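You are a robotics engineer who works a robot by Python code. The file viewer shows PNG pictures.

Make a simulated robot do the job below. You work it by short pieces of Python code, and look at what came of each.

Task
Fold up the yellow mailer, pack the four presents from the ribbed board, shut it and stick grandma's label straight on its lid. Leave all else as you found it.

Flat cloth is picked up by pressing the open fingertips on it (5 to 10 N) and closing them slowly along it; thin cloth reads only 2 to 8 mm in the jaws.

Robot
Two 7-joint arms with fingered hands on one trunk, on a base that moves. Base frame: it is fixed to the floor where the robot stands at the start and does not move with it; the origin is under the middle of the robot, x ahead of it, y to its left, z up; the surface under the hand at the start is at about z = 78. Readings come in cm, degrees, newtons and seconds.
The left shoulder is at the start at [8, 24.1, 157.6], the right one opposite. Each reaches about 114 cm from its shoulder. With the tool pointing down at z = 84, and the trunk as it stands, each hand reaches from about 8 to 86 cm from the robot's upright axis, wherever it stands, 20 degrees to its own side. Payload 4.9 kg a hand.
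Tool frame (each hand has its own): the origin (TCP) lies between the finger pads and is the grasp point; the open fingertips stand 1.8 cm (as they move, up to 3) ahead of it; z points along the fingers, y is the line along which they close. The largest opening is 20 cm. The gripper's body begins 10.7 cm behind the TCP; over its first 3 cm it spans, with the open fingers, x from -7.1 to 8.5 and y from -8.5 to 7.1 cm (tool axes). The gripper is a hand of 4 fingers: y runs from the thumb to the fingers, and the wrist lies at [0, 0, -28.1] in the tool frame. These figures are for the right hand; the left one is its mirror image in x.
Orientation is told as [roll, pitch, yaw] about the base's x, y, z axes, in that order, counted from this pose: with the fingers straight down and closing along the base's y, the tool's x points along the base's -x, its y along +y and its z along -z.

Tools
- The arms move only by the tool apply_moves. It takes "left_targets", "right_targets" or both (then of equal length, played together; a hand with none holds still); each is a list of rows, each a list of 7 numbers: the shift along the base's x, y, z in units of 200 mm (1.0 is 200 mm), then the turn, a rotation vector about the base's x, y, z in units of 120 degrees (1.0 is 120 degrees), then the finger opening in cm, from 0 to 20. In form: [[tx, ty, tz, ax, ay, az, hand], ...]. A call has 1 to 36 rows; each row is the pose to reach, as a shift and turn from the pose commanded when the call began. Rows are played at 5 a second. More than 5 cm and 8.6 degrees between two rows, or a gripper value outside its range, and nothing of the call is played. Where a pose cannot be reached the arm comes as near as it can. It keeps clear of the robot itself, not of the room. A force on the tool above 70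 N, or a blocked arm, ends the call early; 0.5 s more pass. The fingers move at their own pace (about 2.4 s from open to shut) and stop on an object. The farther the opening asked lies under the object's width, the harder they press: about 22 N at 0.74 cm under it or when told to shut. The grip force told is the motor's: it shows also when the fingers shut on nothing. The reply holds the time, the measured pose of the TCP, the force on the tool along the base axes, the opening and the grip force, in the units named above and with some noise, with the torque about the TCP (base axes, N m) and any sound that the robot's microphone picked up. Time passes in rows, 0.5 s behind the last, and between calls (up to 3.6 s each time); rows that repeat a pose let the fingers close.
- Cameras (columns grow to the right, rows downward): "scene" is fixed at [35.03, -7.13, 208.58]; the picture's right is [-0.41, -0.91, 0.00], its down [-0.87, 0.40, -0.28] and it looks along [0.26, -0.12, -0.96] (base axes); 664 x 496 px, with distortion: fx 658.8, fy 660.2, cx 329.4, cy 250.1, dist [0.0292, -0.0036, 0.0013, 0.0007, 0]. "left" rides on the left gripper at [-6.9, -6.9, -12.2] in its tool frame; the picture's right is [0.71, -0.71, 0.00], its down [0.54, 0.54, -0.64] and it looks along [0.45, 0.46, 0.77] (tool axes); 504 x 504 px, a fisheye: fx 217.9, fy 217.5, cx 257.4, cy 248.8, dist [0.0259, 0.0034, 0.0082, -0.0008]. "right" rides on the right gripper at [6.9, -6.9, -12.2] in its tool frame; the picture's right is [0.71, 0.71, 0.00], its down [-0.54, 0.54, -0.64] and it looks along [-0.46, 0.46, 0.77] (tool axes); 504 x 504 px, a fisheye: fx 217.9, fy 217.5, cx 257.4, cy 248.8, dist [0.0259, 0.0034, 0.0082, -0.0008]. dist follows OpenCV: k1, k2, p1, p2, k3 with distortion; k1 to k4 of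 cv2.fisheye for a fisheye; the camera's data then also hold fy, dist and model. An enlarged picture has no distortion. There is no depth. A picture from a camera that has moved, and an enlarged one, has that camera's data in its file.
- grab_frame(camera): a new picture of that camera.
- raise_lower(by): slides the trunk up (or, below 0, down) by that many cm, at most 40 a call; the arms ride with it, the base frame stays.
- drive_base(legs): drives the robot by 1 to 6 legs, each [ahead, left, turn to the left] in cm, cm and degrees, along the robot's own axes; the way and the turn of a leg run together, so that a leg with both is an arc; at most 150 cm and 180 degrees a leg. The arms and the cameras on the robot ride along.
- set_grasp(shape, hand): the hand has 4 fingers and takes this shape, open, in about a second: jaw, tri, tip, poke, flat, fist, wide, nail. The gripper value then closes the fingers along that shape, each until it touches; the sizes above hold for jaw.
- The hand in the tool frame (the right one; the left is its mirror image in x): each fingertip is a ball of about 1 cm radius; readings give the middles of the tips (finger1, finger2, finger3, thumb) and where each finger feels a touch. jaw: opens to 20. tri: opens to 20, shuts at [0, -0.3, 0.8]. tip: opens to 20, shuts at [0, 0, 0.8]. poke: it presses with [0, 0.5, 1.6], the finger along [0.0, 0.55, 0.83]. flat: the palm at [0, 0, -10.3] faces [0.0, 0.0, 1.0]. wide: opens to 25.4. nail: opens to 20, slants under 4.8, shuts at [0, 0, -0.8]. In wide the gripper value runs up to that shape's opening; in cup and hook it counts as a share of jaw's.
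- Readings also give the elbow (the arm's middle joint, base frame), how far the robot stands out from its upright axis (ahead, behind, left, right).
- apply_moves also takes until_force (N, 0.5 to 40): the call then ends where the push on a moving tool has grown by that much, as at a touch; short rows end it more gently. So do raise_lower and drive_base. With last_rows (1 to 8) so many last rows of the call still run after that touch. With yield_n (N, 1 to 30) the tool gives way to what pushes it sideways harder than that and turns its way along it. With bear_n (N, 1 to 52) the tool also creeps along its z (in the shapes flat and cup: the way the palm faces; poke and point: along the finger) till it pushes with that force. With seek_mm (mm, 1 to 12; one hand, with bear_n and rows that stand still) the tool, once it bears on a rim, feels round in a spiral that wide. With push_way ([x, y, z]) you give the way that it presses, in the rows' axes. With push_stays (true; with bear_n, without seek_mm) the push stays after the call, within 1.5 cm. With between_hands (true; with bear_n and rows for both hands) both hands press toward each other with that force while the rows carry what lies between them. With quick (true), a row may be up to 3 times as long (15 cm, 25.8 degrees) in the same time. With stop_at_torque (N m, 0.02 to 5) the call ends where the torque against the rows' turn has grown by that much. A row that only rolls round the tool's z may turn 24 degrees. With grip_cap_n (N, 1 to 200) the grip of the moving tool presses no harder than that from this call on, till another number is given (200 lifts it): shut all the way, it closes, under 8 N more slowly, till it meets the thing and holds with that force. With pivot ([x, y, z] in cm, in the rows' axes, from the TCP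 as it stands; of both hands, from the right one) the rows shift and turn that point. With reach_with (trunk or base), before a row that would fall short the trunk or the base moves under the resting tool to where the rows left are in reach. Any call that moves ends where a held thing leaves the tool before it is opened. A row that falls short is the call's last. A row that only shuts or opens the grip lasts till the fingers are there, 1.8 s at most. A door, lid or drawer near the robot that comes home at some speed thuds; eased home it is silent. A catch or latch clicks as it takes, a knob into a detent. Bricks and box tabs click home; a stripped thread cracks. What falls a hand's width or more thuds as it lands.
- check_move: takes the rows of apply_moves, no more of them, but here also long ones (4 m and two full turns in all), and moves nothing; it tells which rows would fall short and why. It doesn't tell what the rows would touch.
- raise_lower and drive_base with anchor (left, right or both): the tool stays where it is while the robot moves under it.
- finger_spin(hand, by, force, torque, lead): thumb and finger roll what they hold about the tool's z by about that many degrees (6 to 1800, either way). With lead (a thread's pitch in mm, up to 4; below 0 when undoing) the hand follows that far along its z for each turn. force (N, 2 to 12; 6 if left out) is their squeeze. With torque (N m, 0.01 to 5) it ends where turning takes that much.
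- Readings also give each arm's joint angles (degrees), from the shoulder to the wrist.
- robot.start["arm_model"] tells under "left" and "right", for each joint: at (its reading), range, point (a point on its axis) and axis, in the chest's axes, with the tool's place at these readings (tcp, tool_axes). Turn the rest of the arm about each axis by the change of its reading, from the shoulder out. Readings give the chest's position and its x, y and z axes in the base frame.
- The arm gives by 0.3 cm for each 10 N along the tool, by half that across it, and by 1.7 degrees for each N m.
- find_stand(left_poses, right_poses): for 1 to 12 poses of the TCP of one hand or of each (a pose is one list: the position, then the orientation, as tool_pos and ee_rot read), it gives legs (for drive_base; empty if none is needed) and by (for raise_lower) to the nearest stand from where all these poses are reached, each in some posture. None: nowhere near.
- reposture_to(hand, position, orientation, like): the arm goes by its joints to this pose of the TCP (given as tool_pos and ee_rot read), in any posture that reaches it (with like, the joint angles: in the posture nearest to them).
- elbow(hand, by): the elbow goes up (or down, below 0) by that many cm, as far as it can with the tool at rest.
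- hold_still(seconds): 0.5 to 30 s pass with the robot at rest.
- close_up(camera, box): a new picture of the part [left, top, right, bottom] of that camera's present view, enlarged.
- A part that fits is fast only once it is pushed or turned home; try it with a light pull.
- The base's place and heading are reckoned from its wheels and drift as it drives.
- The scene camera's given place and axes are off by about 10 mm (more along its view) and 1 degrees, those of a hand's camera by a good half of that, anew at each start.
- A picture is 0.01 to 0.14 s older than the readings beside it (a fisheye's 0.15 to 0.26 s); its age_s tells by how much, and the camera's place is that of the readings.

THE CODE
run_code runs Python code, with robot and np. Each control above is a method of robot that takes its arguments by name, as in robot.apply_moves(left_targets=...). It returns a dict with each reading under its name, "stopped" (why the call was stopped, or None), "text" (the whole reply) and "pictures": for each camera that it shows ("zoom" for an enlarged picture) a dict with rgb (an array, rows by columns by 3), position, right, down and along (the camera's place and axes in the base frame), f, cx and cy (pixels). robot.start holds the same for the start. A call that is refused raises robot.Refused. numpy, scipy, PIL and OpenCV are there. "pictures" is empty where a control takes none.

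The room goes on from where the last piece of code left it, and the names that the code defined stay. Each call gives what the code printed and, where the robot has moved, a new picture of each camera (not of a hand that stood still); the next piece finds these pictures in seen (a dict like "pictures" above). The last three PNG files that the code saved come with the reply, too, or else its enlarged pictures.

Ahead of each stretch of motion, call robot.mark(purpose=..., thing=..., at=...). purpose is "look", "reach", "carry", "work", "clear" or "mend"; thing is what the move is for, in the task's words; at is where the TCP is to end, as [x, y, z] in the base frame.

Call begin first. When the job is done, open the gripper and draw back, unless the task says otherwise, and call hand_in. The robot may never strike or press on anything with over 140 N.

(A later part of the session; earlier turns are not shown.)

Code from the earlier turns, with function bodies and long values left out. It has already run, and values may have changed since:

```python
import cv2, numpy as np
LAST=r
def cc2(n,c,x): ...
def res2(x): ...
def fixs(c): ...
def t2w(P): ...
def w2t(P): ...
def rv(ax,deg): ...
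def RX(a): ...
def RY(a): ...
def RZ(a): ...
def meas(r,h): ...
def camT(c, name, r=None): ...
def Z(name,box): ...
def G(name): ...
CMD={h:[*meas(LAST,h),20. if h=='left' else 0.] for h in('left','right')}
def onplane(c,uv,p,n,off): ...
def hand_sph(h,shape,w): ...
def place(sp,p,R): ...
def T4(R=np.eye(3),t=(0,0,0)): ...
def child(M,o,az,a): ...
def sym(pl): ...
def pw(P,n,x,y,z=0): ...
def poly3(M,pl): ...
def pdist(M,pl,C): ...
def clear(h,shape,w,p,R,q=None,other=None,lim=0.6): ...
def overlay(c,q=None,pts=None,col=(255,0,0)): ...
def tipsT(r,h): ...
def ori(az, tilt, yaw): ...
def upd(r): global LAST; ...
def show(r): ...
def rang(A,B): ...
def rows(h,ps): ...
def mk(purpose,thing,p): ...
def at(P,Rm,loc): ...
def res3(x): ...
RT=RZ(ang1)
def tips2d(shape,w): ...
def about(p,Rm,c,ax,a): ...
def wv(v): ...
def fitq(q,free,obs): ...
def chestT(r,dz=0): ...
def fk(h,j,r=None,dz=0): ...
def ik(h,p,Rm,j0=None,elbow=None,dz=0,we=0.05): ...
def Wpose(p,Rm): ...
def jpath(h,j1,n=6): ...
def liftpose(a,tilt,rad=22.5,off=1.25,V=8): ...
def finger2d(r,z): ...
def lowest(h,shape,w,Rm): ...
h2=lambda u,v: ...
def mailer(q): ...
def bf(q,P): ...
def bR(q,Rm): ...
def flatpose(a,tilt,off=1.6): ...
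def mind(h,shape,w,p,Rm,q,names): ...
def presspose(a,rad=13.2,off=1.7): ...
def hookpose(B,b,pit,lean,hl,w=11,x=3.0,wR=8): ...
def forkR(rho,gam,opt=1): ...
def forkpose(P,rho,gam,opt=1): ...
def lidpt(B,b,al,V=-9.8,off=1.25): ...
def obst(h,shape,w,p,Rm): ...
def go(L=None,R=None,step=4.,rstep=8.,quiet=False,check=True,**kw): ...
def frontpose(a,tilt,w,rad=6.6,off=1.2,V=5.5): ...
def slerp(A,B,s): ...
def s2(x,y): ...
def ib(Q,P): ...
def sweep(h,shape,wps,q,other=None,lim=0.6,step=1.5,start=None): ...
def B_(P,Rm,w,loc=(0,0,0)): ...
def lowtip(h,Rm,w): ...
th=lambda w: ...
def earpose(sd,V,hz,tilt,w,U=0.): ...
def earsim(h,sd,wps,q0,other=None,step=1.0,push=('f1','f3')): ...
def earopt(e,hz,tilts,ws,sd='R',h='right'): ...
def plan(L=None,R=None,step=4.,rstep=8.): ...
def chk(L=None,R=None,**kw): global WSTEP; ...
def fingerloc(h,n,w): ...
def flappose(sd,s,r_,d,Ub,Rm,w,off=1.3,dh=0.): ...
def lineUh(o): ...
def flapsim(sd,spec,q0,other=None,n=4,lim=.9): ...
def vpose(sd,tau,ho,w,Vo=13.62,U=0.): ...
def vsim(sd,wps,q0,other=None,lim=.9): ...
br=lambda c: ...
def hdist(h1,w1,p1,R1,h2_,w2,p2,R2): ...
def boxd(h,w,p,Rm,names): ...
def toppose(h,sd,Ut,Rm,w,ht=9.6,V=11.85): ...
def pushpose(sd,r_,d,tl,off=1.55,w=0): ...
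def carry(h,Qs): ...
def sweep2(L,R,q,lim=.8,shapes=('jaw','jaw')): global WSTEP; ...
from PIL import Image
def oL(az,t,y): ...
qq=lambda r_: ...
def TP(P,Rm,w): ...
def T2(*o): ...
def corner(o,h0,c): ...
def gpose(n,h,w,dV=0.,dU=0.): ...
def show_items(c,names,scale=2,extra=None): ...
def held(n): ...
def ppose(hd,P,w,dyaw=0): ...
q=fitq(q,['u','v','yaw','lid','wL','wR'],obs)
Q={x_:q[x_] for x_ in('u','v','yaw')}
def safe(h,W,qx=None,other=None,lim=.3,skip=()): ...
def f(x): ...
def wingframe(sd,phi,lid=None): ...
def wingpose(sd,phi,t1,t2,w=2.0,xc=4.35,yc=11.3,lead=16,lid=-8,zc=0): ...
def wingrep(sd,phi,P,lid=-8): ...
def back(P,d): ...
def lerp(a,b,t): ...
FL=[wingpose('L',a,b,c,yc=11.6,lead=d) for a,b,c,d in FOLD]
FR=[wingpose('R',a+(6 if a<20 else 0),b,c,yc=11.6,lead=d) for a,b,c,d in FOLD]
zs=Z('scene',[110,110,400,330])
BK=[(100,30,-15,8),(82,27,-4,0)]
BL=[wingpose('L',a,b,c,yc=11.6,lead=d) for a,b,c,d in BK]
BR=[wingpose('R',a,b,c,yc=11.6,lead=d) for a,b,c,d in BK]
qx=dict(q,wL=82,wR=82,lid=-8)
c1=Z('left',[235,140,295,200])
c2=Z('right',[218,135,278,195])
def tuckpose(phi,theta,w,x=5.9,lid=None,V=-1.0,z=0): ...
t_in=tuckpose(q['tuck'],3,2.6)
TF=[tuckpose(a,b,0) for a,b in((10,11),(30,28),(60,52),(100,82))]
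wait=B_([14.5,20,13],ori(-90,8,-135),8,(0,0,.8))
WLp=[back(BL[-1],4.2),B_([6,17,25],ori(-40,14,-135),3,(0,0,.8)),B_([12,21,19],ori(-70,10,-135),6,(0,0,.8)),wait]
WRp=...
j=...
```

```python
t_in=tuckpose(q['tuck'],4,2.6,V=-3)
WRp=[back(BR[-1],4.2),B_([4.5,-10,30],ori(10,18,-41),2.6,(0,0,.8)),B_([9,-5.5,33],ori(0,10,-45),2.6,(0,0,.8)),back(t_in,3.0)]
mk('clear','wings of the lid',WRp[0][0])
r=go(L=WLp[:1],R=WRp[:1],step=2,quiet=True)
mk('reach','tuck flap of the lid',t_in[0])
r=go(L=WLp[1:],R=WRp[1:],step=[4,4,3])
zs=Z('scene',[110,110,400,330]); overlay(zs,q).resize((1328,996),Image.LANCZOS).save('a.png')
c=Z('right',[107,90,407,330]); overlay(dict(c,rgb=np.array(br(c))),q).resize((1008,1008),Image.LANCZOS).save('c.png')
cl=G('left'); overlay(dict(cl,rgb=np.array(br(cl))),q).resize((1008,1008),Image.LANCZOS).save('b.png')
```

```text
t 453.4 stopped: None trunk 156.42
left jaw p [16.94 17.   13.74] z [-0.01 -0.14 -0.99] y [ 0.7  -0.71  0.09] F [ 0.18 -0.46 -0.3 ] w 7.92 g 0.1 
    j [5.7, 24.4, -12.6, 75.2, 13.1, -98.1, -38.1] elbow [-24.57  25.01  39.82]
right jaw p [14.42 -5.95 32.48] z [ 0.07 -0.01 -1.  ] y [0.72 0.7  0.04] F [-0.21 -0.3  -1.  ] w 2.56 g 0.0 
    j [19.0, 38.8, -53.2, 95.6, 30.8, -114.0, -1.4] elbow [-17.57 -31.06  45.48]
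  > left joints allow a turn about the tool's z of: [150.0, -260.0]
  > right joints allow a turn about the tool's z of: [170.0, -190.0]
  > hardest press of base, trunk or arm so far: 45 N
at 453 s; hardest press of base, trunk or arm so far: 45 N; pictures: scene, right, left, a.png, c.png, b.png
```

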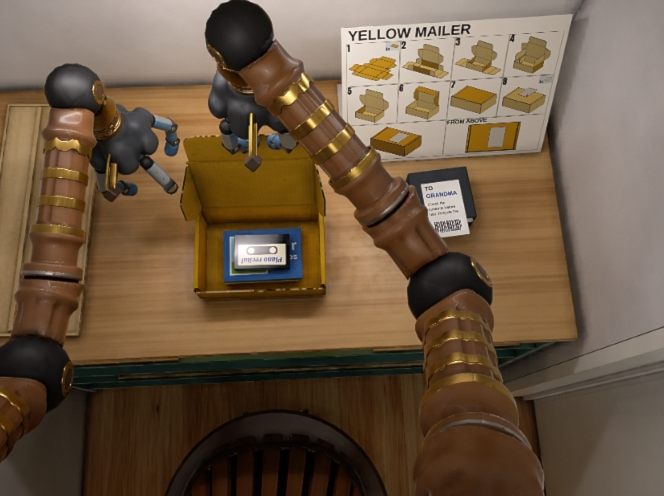

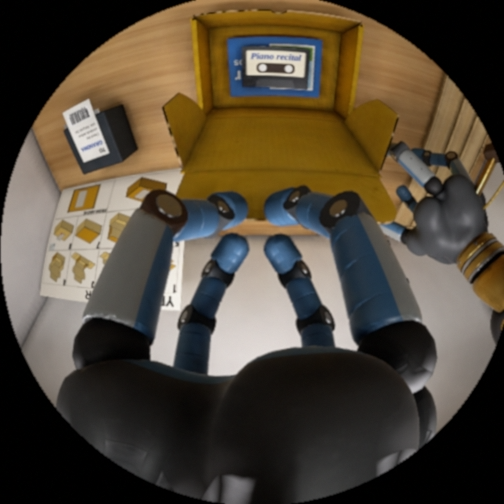

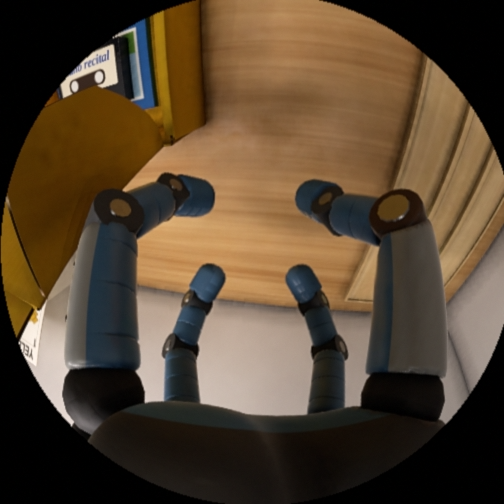

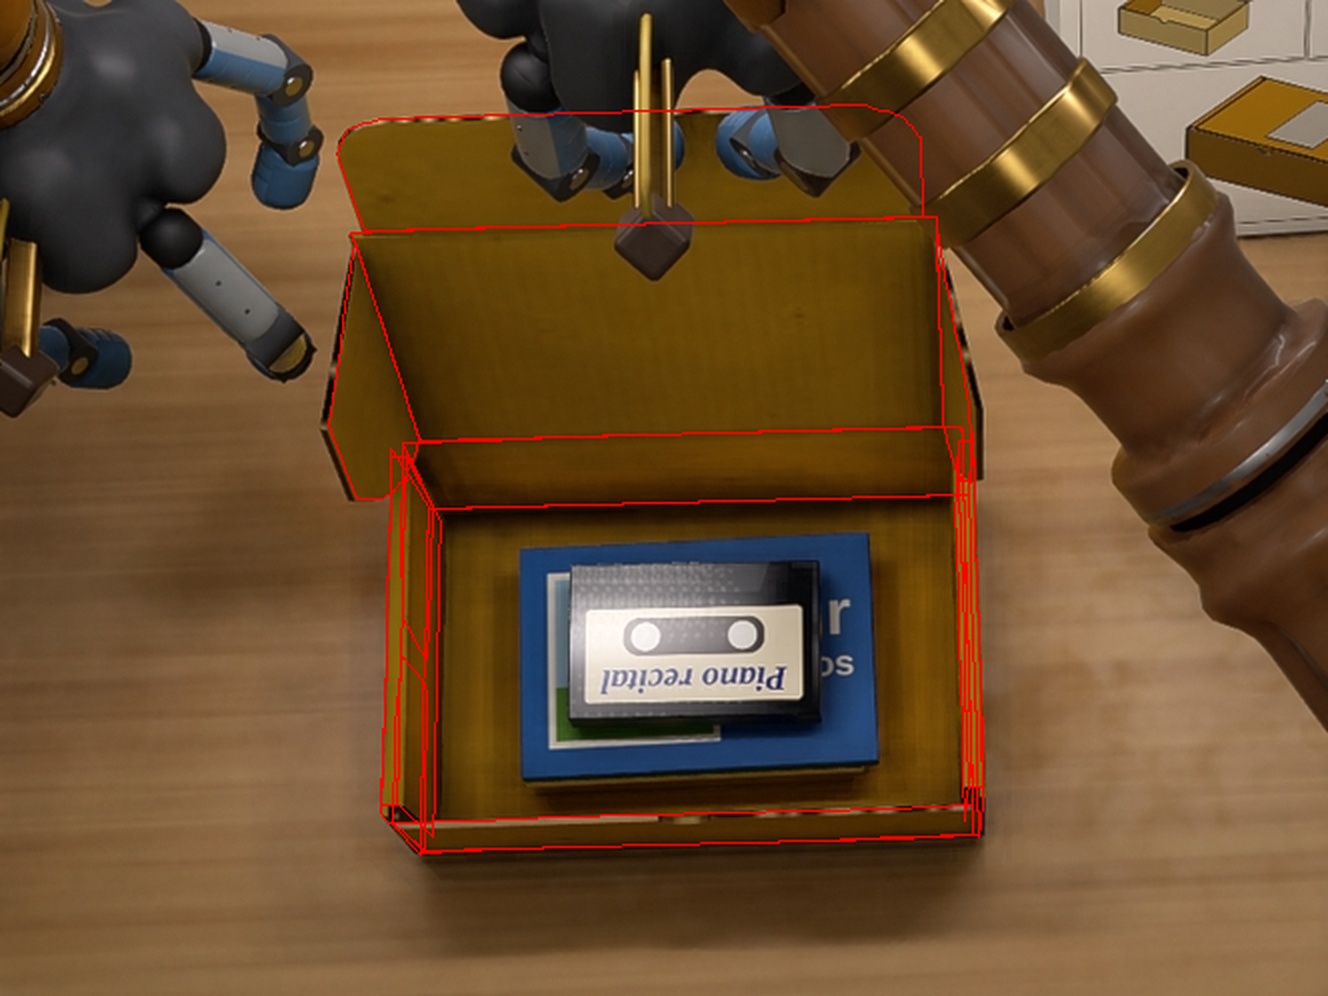

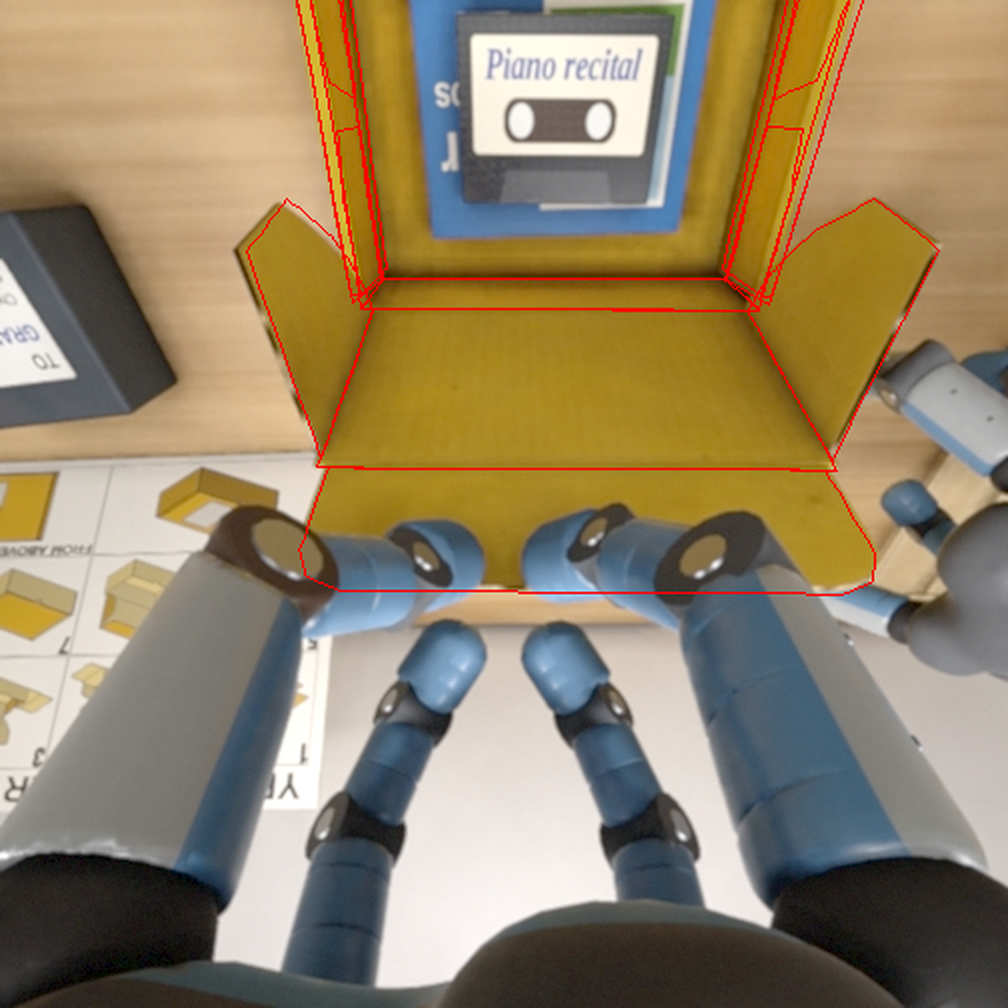

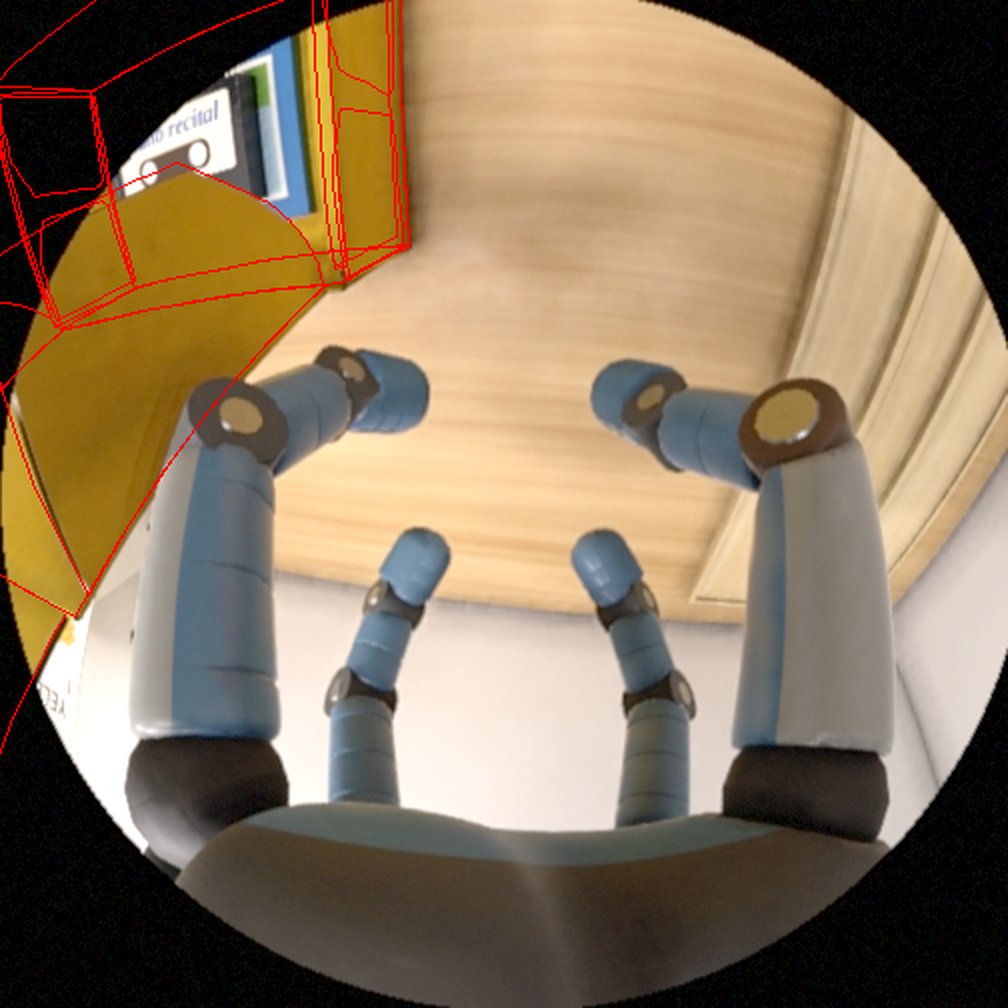

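```python
q.update(wL=81,wR=78)
r=go(R=[t_in],step=1.0,until_force=3,quiet=True); print(r['stopped'],r.get('right_touch')); assert not r['stopped']
WSTEP=100
p,Rm,_=CMD['right']
r=go(R=[(p,Rm,0)]*2,grip_cap_n=14,quiet=True); print(r.get('right_touch'),r['right_opening'],r['right_grasp_force'])
WSTEP=1.
TF=[tuckpose(a,b,0,V=-3) for a,b in((10,12),(20,20),(32,30),(46,41),(60,52),(80,67),(100,82))]
mk('work','tuck flap of the lid',TF[-1][0])
r=go(R=TF[:3],step=.8,rstep=5,until_force=12)
qx=dict(q,tuck=32)
cl=Z('left',[0,150,120,360]); overlay(dict(cl,rgb=np.array(br(cl))),qx).resize((1008,1008),Image.LANCZOS).save('b.png')
c=Z('right',[107,60,407,330]); overlay(dict(c,rgb=np.array(br(c))),qx).resize((1008,1008),Image.LANCZOS).save('c.png')
zs=Z('scene',[110,110,400,330]); overlay(zs,qx).resize((1328,996),Image.LANCZOS).save('a.png')
```

```text
None None
[[0.72, 0.12, 1.18], [0.09, 0.71, 0.65], [-0.8, -0.17, 0.64], [-0.18, -0.7, 0.76]] 0.73 14.0
t 459.7 stopped: None trunk 156.55
left jaw p [16.93 17.02 13.75] z [-0.   -0.14 -0.99] y [ 0.7  -0.71  0.1 ] F [ 0.28  0.65 -0.3 ] w 7.92 g 0.0 
    j [5.7, 24.6, -12.5, 74.6, 13.1, -97.8, -38.2] elbow [-24.23  25.    39.6 ]
right jaw p [10.98 -6.09 29.6 ] z [ 0.5  -0.   -0.86] y [0.62 0.7  0.36] F [ 0.15 -0.37  8.2 ] w 0.74 g 13.9 
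    j [38.3, 19.2, -72.1, 115.5, 0.4, -96.6, -7.4] elbow [-31.81 -30.97  36.73]
  > right_touch: [[0.77, 0.22, 1.38], [0.15, 0.73, 0.69], [-0.8, -0.29, 0.56], [-0.11, -0.56, 0.82]]
  > right joints allow a turn about the tool's z of: [190.0, -260.0]
  > hardest press of base, trunk or arm so far: 45 N
at 460 s; hardest press of base, trunk or arm so far: 45 N; pictures: scene, right, b.png, c.png, a.png
```

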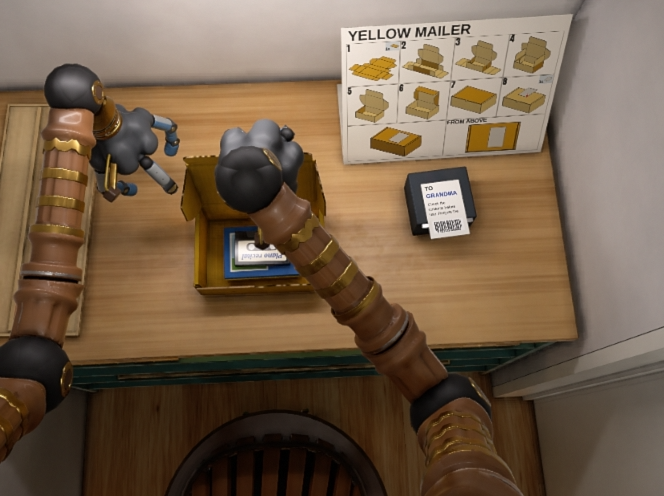

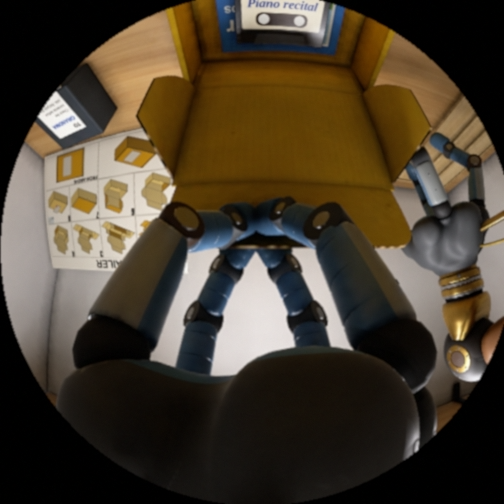

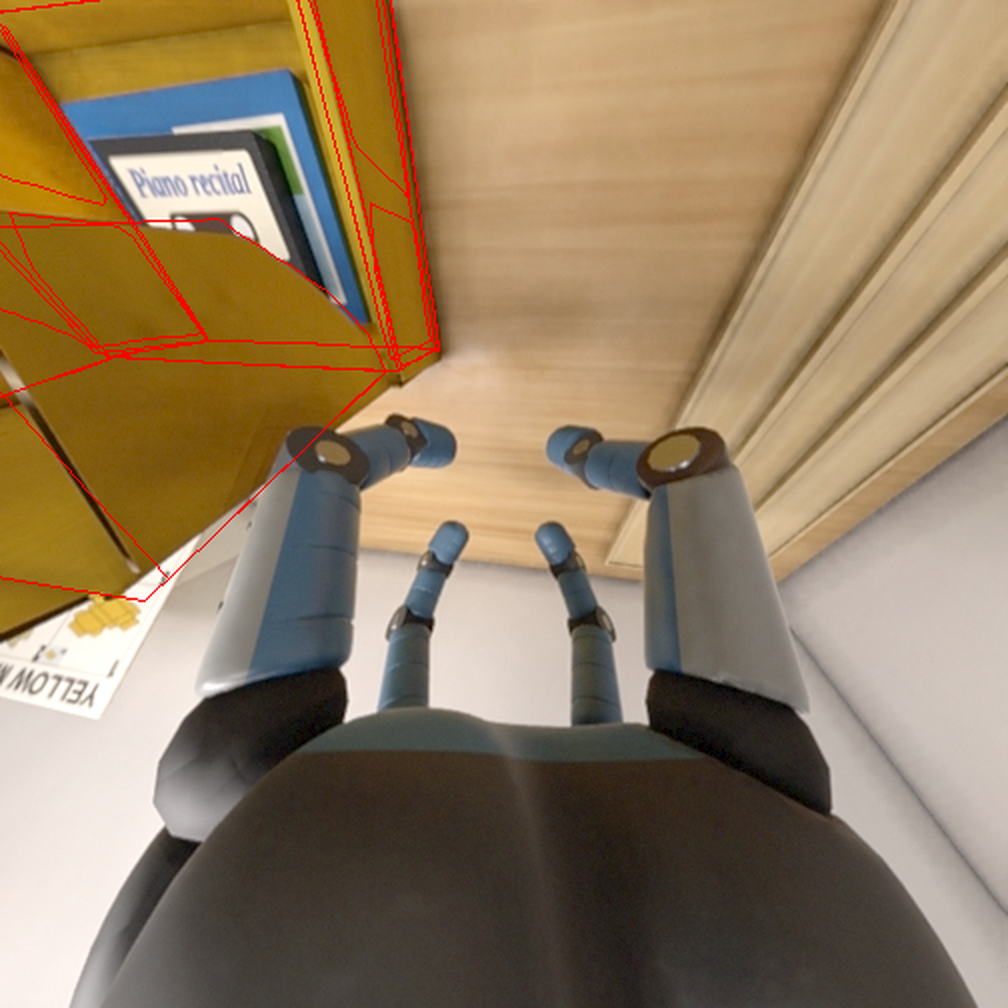

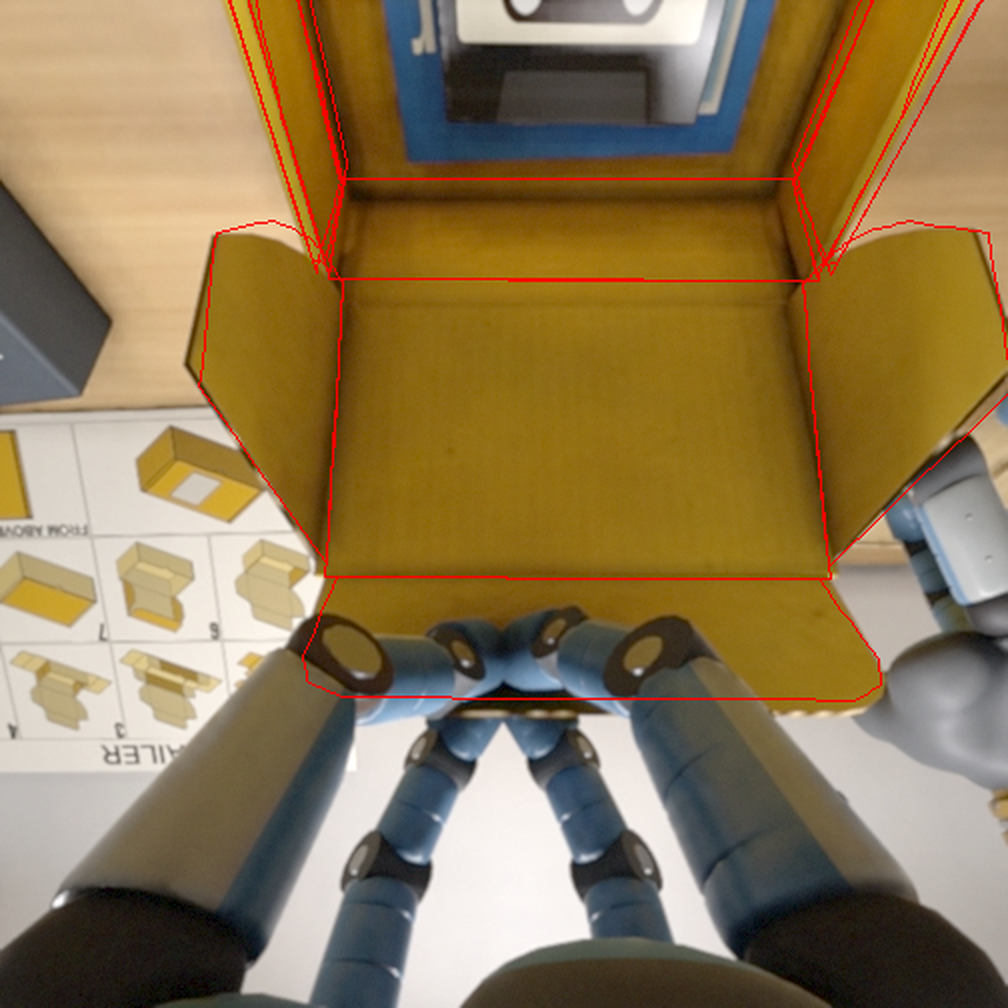

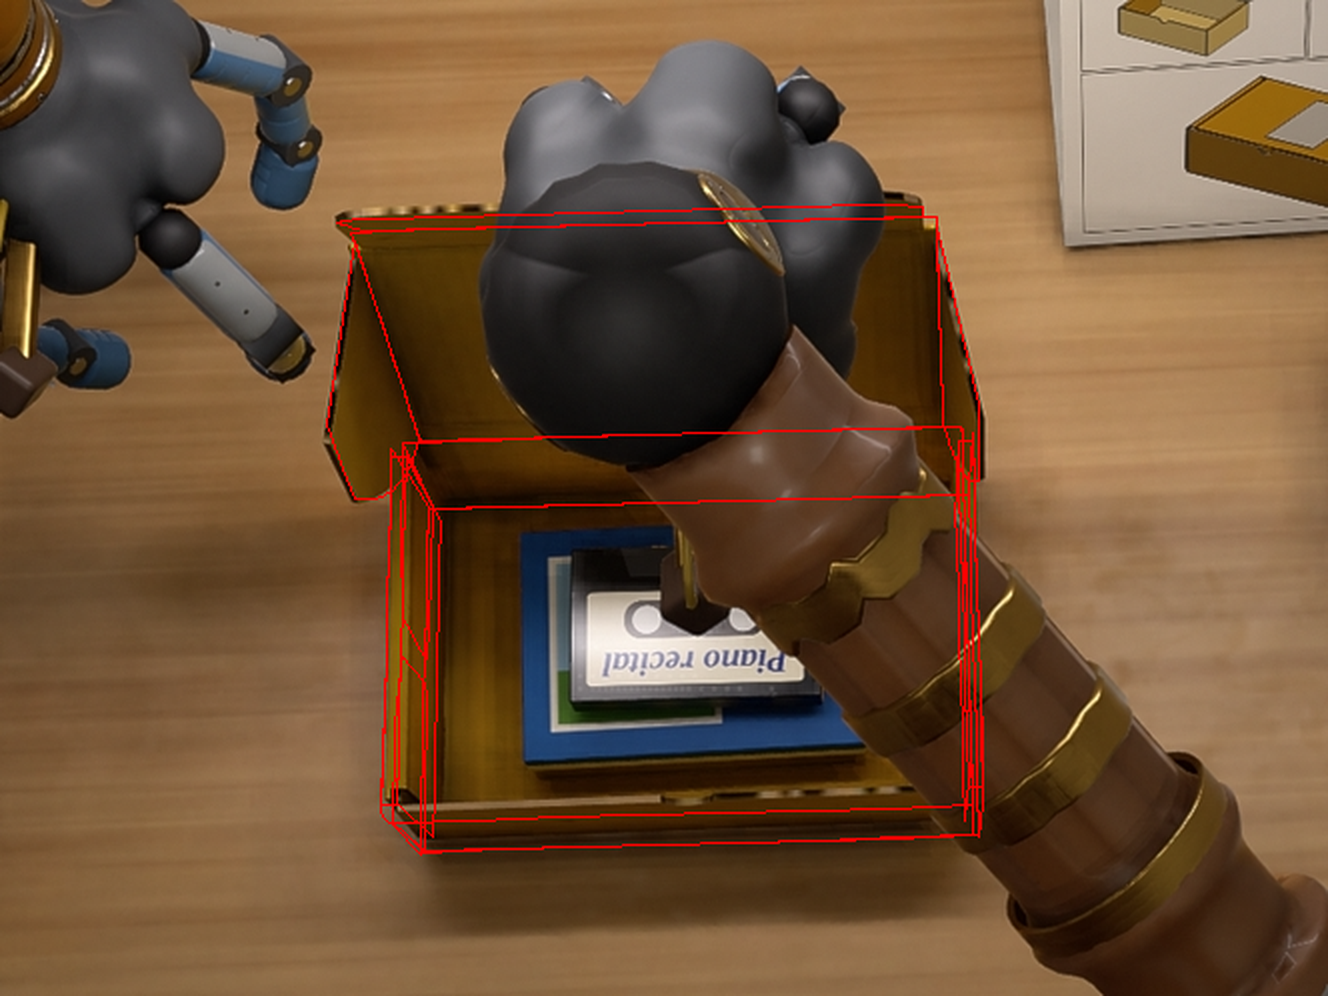

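```python
Image.fromarray(zs['rgb']).resize((1328,996),Image.LANCZOS).save('a.png'); br(c).resize((1008,1008),Image.LANCZOS).save('c.png')
obs=[(zs,('sL',7.97,8.15),h2(386,797)),(zs,('sL',0,8.15),h2(419,836)),(zs,('sR',0,-8.15),h2(984,817)),(zs,('F',7.87,-12.2),h2(397,803)),(zs,('wL',6.95,-12.5),h2(324,436)),(zs,('wL',6.95,-6.8),h2(354,499)),(zs,('wR',6.95,12.5),h2(987,414)),(zs,('wR',6.95,6.8),h2(985,476)),
(c,('lid',15.6,11.4),h2(835,577)),(c,('lid',15.6,-11.4),h2(322,577)),(c,('wR',6.95,12.5),h2(186,362)),(c,('wR',6.95,6.8),h2(215,234)),(c,('wL',6.95,-6.8),h2(979,233)),(c,('lid',0,11.4),h2(800,302)),(c,('lid',0,-11.4),h2(345,300))]
q2=fitq(dict(q,tuck=30),['u','v','yaw','lid','wL','wR'],obs)
T=tipsT(LAST,'right').mean(0); M=mailer(dict(q2,tuck=0))['tuck'][0]; L_=(T-M[:3,3])@M[:3,:3]; print(L_.round(2),np.degrees(np.arctan2(L_[2],L_[0])).round(1),np.hypot(L_[0],L_[2]).round(2))
```

```text
{'u': 3.03, 'v': -2.98, 'yaw': -0.69, 'lid': -3.25, 'wL': 79.3, 'wR': 76.27} rms 1.4
[ 5.61 -3.07  2.24] 21.7 6.04
at 460 s; hardest press of base, trunk or arm so far: 45 N; pictures: a.png, c.png
```

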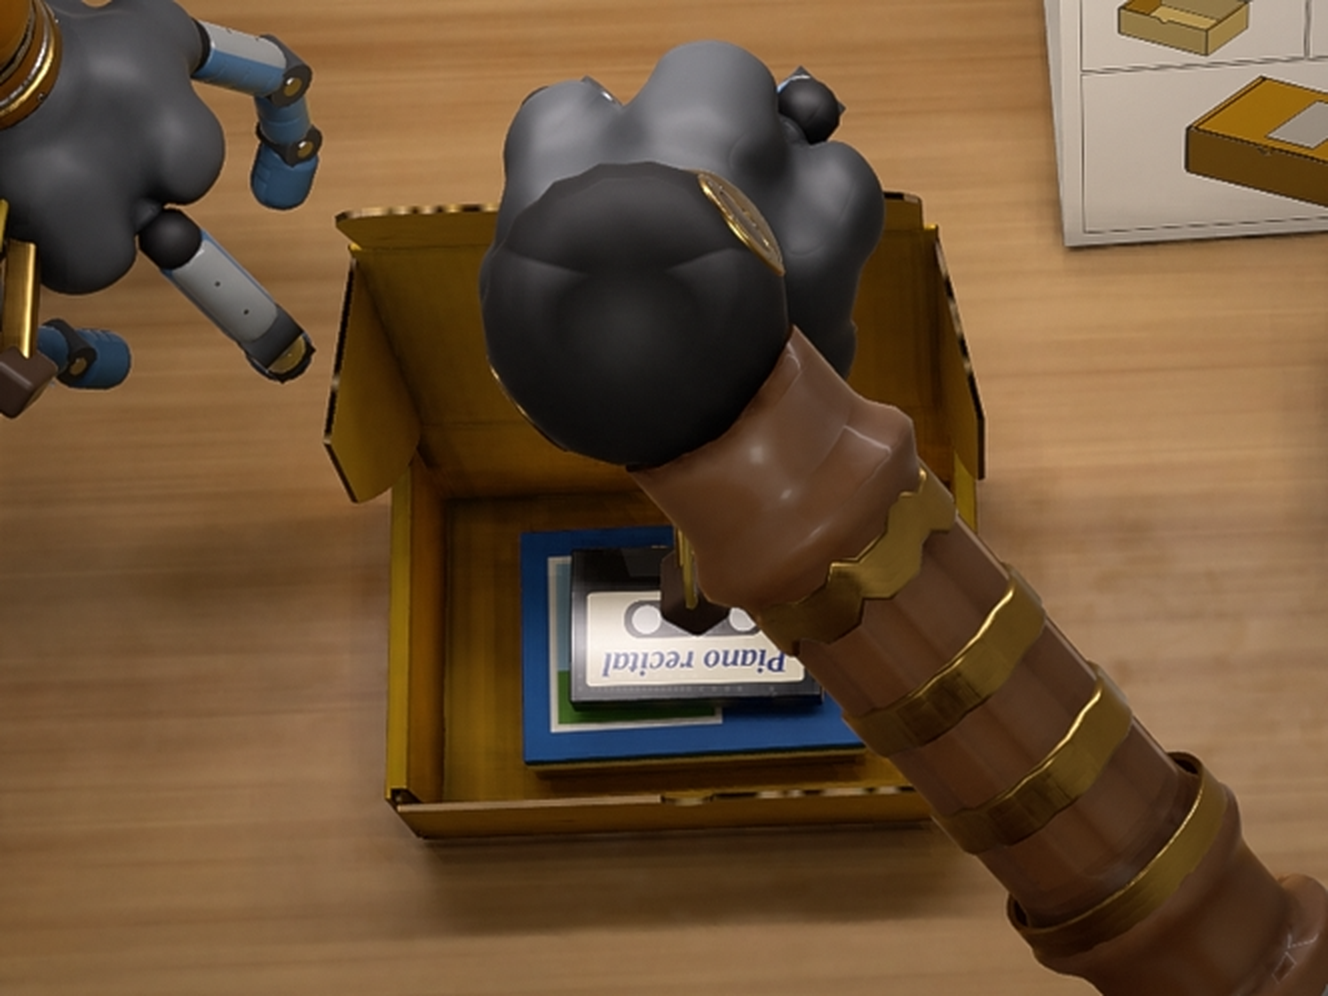

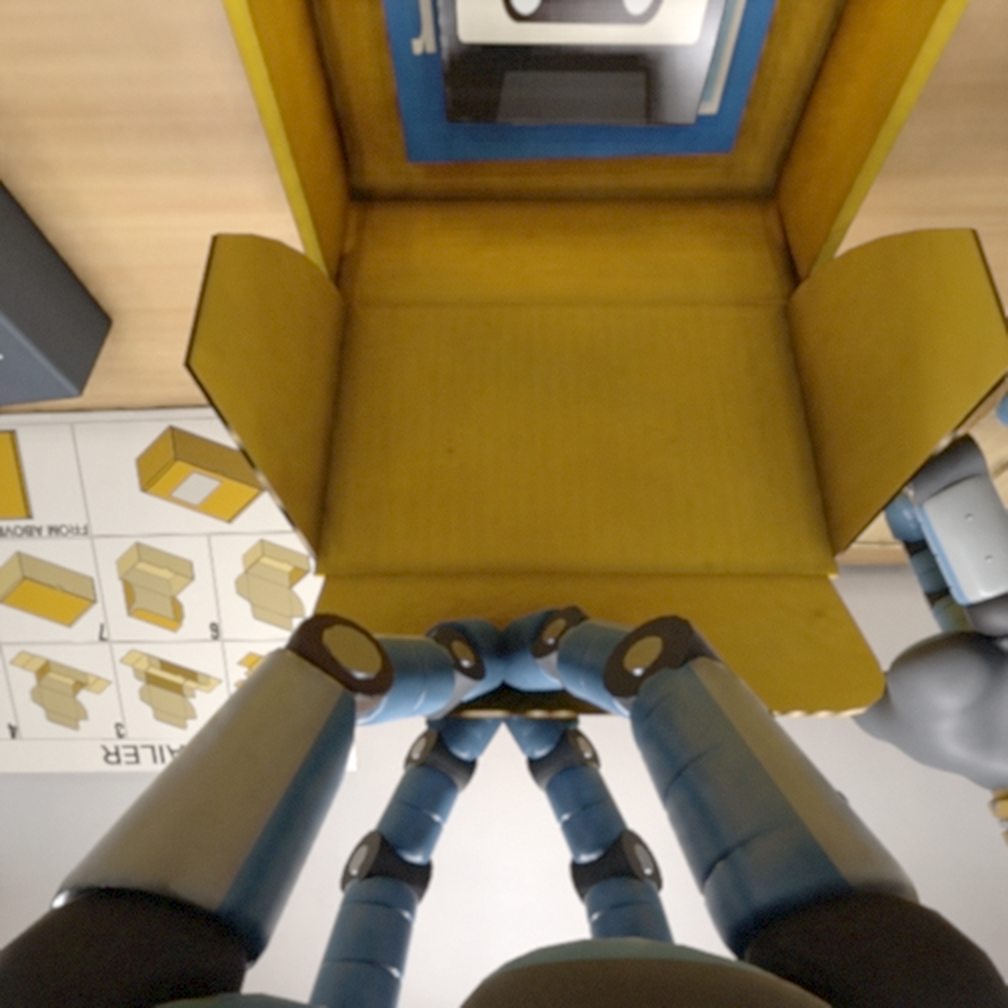

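```python
q=dict(q2,lid=-5); Q={x_:q[x_] for x_ in('u','v','yaw')}
TF=[tuckpose(a,b,0,V=-3,x=5.95) for a,b in((36,37),(50,47),(65,58),(82,72),(100,86))]
chk(R=TF)
mk('work','tuck flap of the lid',TF[-1][0])
r=go(R=TF[:3],step=.9,rstep=5,until_force=10,quiet=True); print(r['stopped'],RT.T@np.array(r['right_ft_force']),r['right_touch'],w2t(r['right_elbow']).round(0))
zs=Z('scene',[110,110,400,330]); overlay(zs,dict(q,tuck=65)).resize((1328,996),Image.LANCZOS).save('a.png')
assert not r['stopped']
r=go(R=TF[3:],step=.9,rstep=5,until_force=10)
qx=dict(q,tuck=100)
c=Z('right',[107,60,407,330]); overlay(dict(c,rgb=np.array(br(c))),qx).resize((1008,1008),Image.LANCZOS).save('c.png')
zs=Z('scene',[110,110,400,330]); overlay(zs,qx).resize((1328,996),Image.LANCZOS).save('b.png')
```

```text
every row is in reach
None [-1.74  2.75  7.1 ] [[0.57, 0.19, 0.72], [0.24, 0.71, 0.66], [-0.72, -0.14, 0.57], [-0.15, -0.55, 0.64]] [-40. -40.  37.]
t 464.1 stopped: None trunk 156.57
left jaw p [17.03 16.89 13.81] z [-0.   -0.14 -0.99] y [ 0.7  -0.71  0.09] F [-0.15  0.37 -0.2 ] w 7.92 g 0.1 
    j [5.7, 24.7, -12.6, 74.5, 13.1, -97.8, -38.2] elbow [-24.41  25.1   39.94]
right jaw p [ 6.86 -6.06 23.06] z [ 1.   -0.02 -0.07] y [0.06 0.71 0.71] F [-0.08  3.73  5.8 ] w 0.72 g 14.5 
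    j [77.0, 26.8, -140.9, 99.2, -74.8, -64.3, 56.3] elbow [-40.45 -40.75  37.56]
  > right_touch: [[0.61, 0.3, 0.57], [0.22, 0.73, 0.89], [-0.82, -0.34, 1.0], [-0.3, -0.61, 0.69]]
  > right joints allow a turn about the tool's z of: [110.0, -260.0]
  > hardest press of base, trunk or arm so far: 45 N
at 464 s; hardest press of base, trunk or arm so far: 45 N; pictures: scene, right, a.png, c.png, b.png
```

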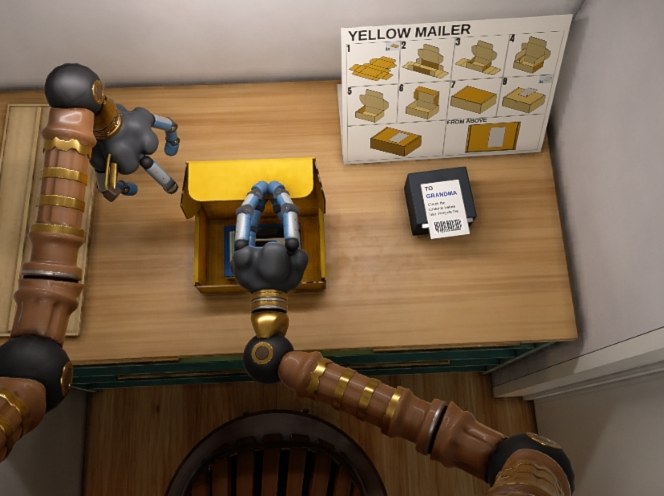

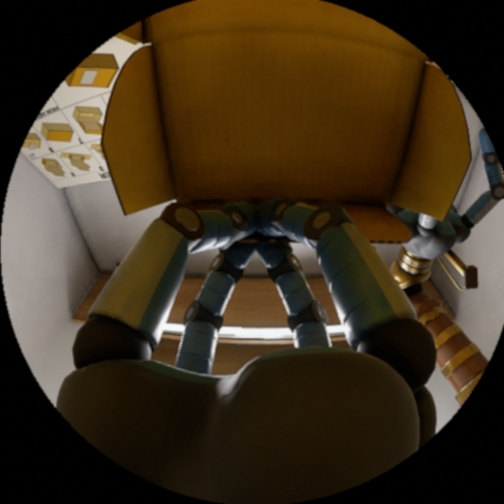

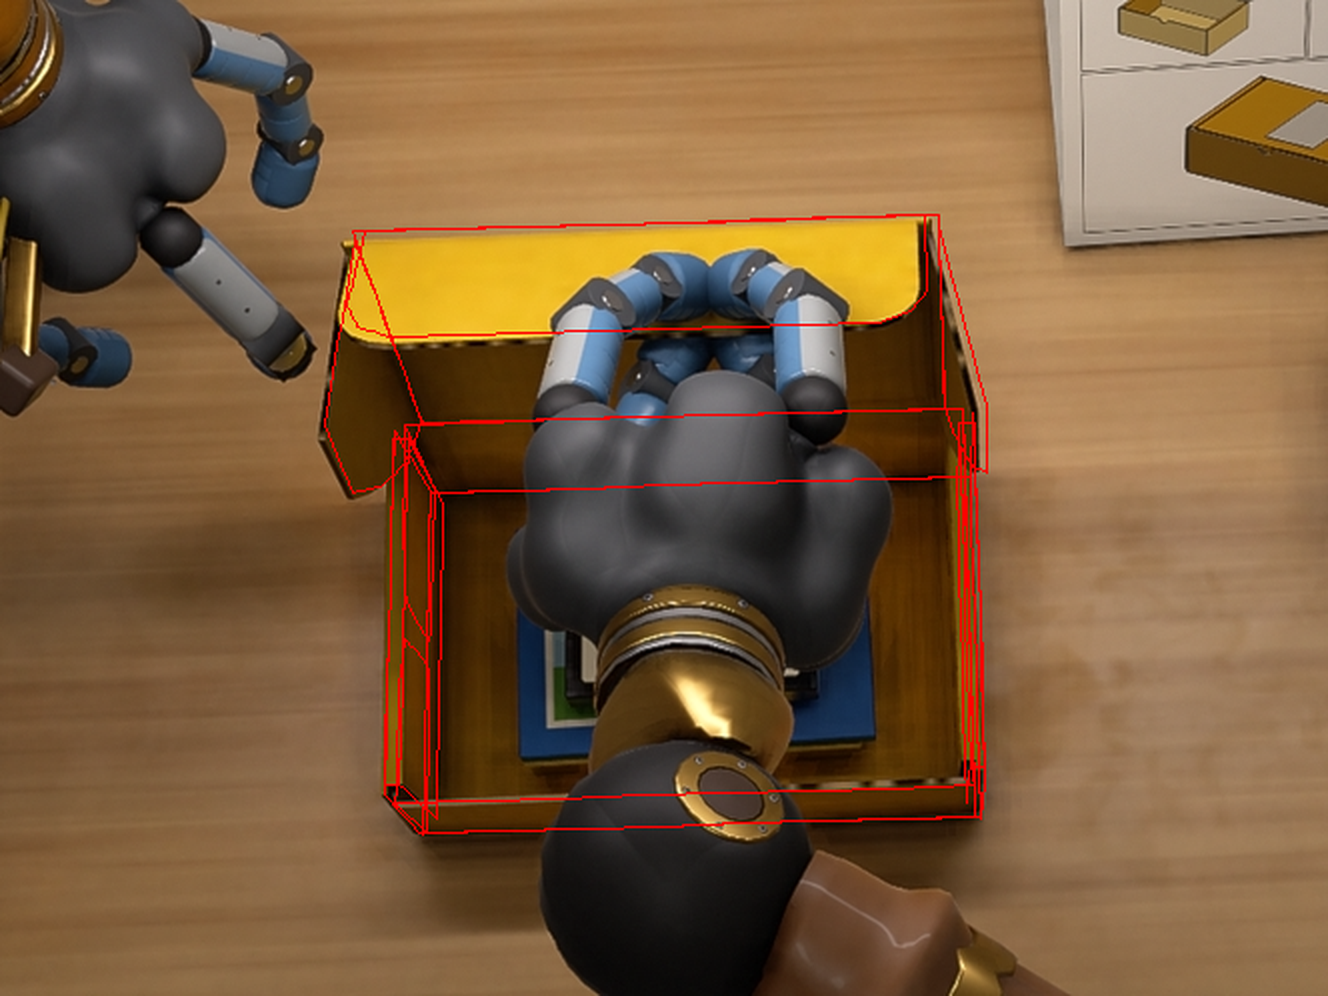

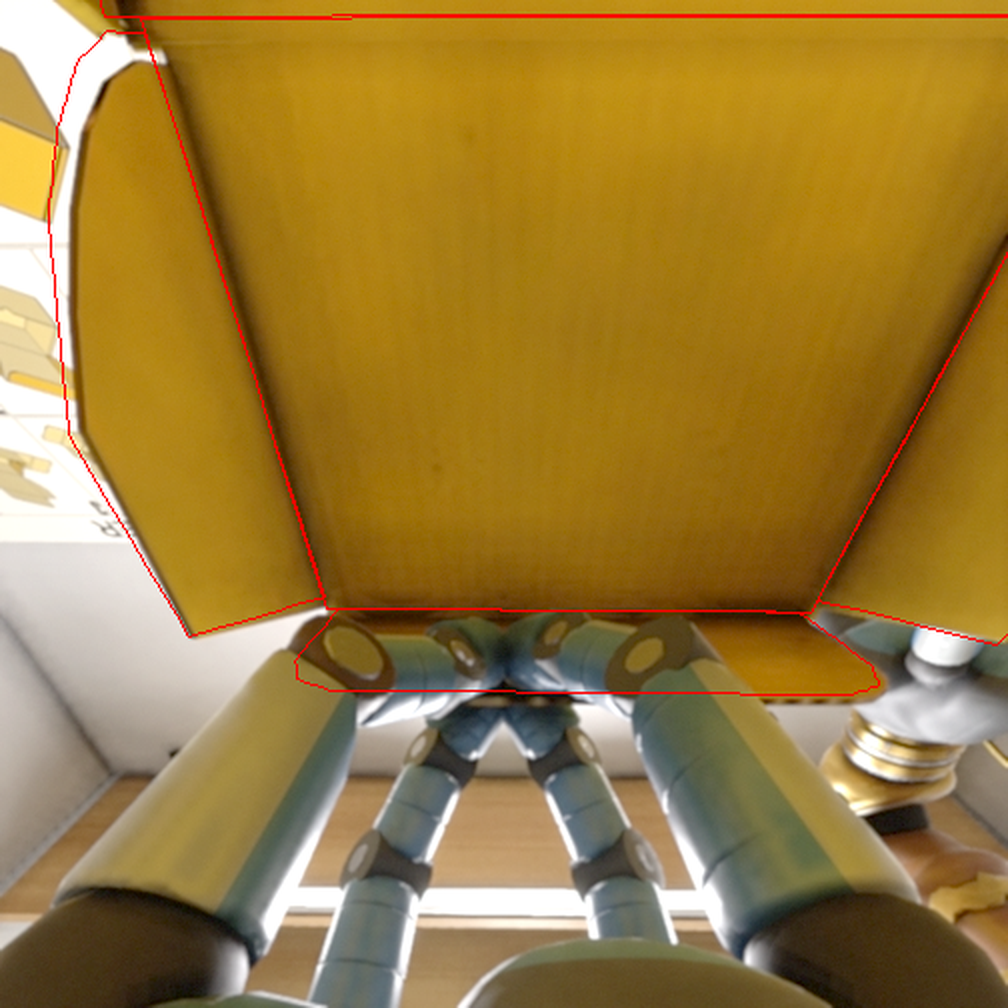

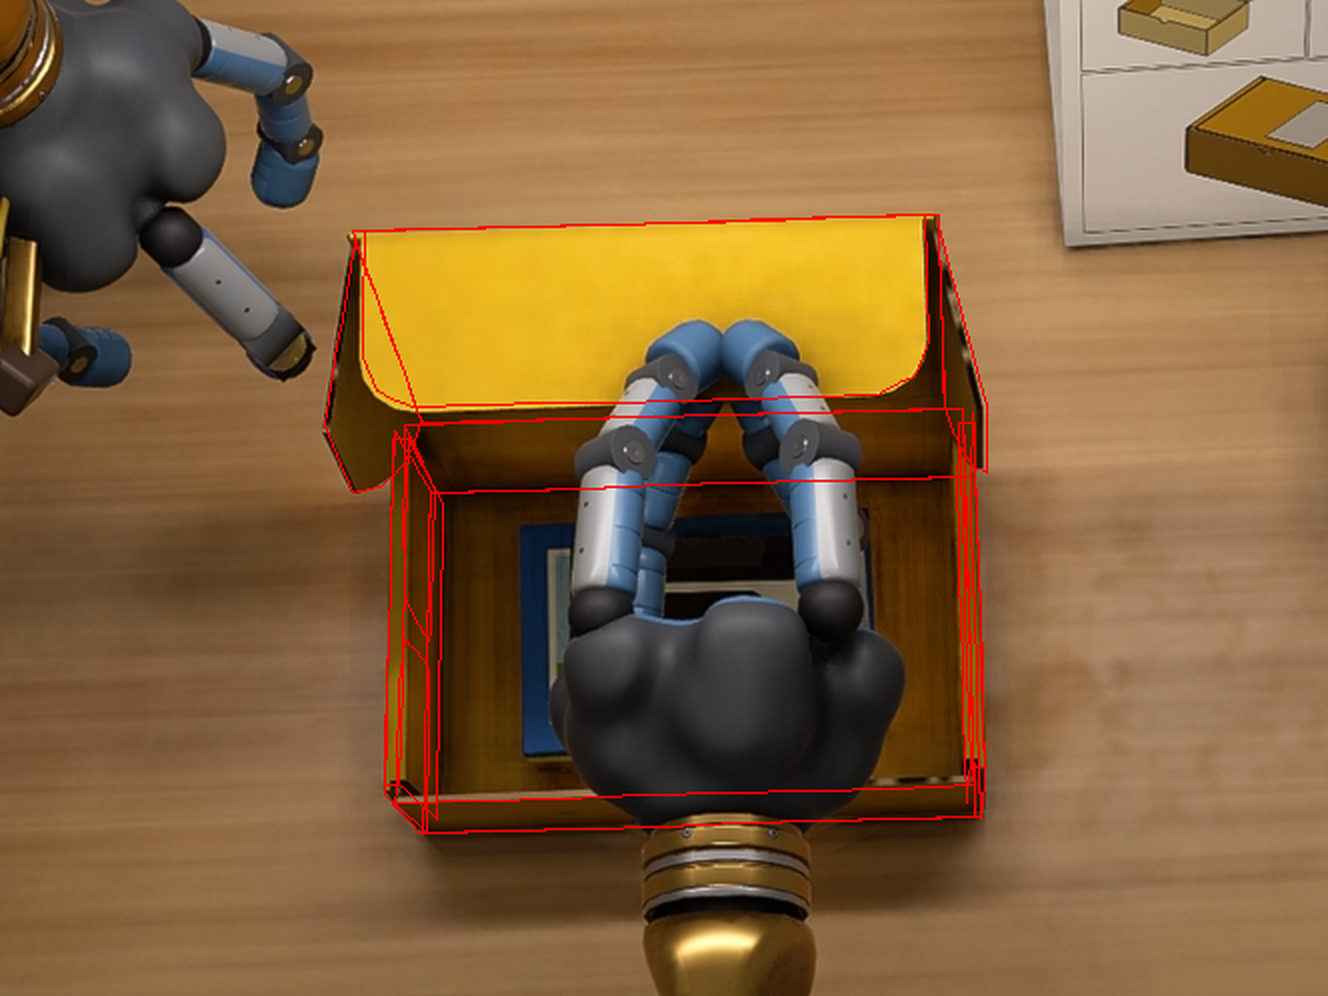

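```python
TB=[tuckpose(82,72,0,V=-3,x=5.95,lid=-6),tuckpose(65,57,0,V=-3,x=5.95,lid=-7)]
mk('clear','tuck flap of the lid',back(TB[-1],3)[0])
r=go(R=TB,step=1.2,rstep=7,quiet=True); print(RT.T@np.array(r['right_ft_force']))
p,Rm,_=CMD['right']
r=go(R=[(p,Rm,1.5),(p,Rm,2.8),back((p,Rm,3.8),3.0)],step=2)
qx=dict(q,tuck=64,lid=-7)
c=Z('right',[107,30,407,330]); overlay(dict(c,rgb=np.array(br(c))),qx).resize((1008,1008),Image.LANCZOS).save('c.png')
zs=Z('scene',[110,110,400,330]); overlay(zs,qx).resize((1328,996),Image.LANCZOS).save('a.png')
cl=G('left'); overlay(dict(cl,rgb=np.array(br(cl))),qx).resize((1008,1008),Image.LANCZOS).save('b.png')
```

```text
[ 0.    0.54 -0.7 ]
t 468.4 stopped: None trunk 156.59
left jaw p [17.07 16.86 13.78] z [-0.   -0.14 -0.99] y [ 0.7  -0.71  0.09] F [ 0.96 -0.8  -0.1 ] w 7.92 g 0.1 
    j [5.7, 24.7, -12.6, 74.7, 13.1, -97.9, -38.2] elbow [-24.25  25.16  39.67]
right jaw p [ 5.92 -6.27 28.34] z [ 0.83 -0.01 -0.55] y [0.4  0.71 0.59] F [ 0.15 -0.37  0.3 ] w 3.91 g 0.1 
    j [78.8, 25.5, -129.3, 122.6, -28.3, -74.3, 14.6] elbow [-40.02 -39.93  37.18]
  > right joints allow a turn about the tool's z of: [170.0, -270.0]
  > hardest press of base, trunk or arm so far: 45 N
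at 468 s; hardest press of base, trunk or arm so far: 45 N; pictures: scene, right, c.png, a.png, b.png
```

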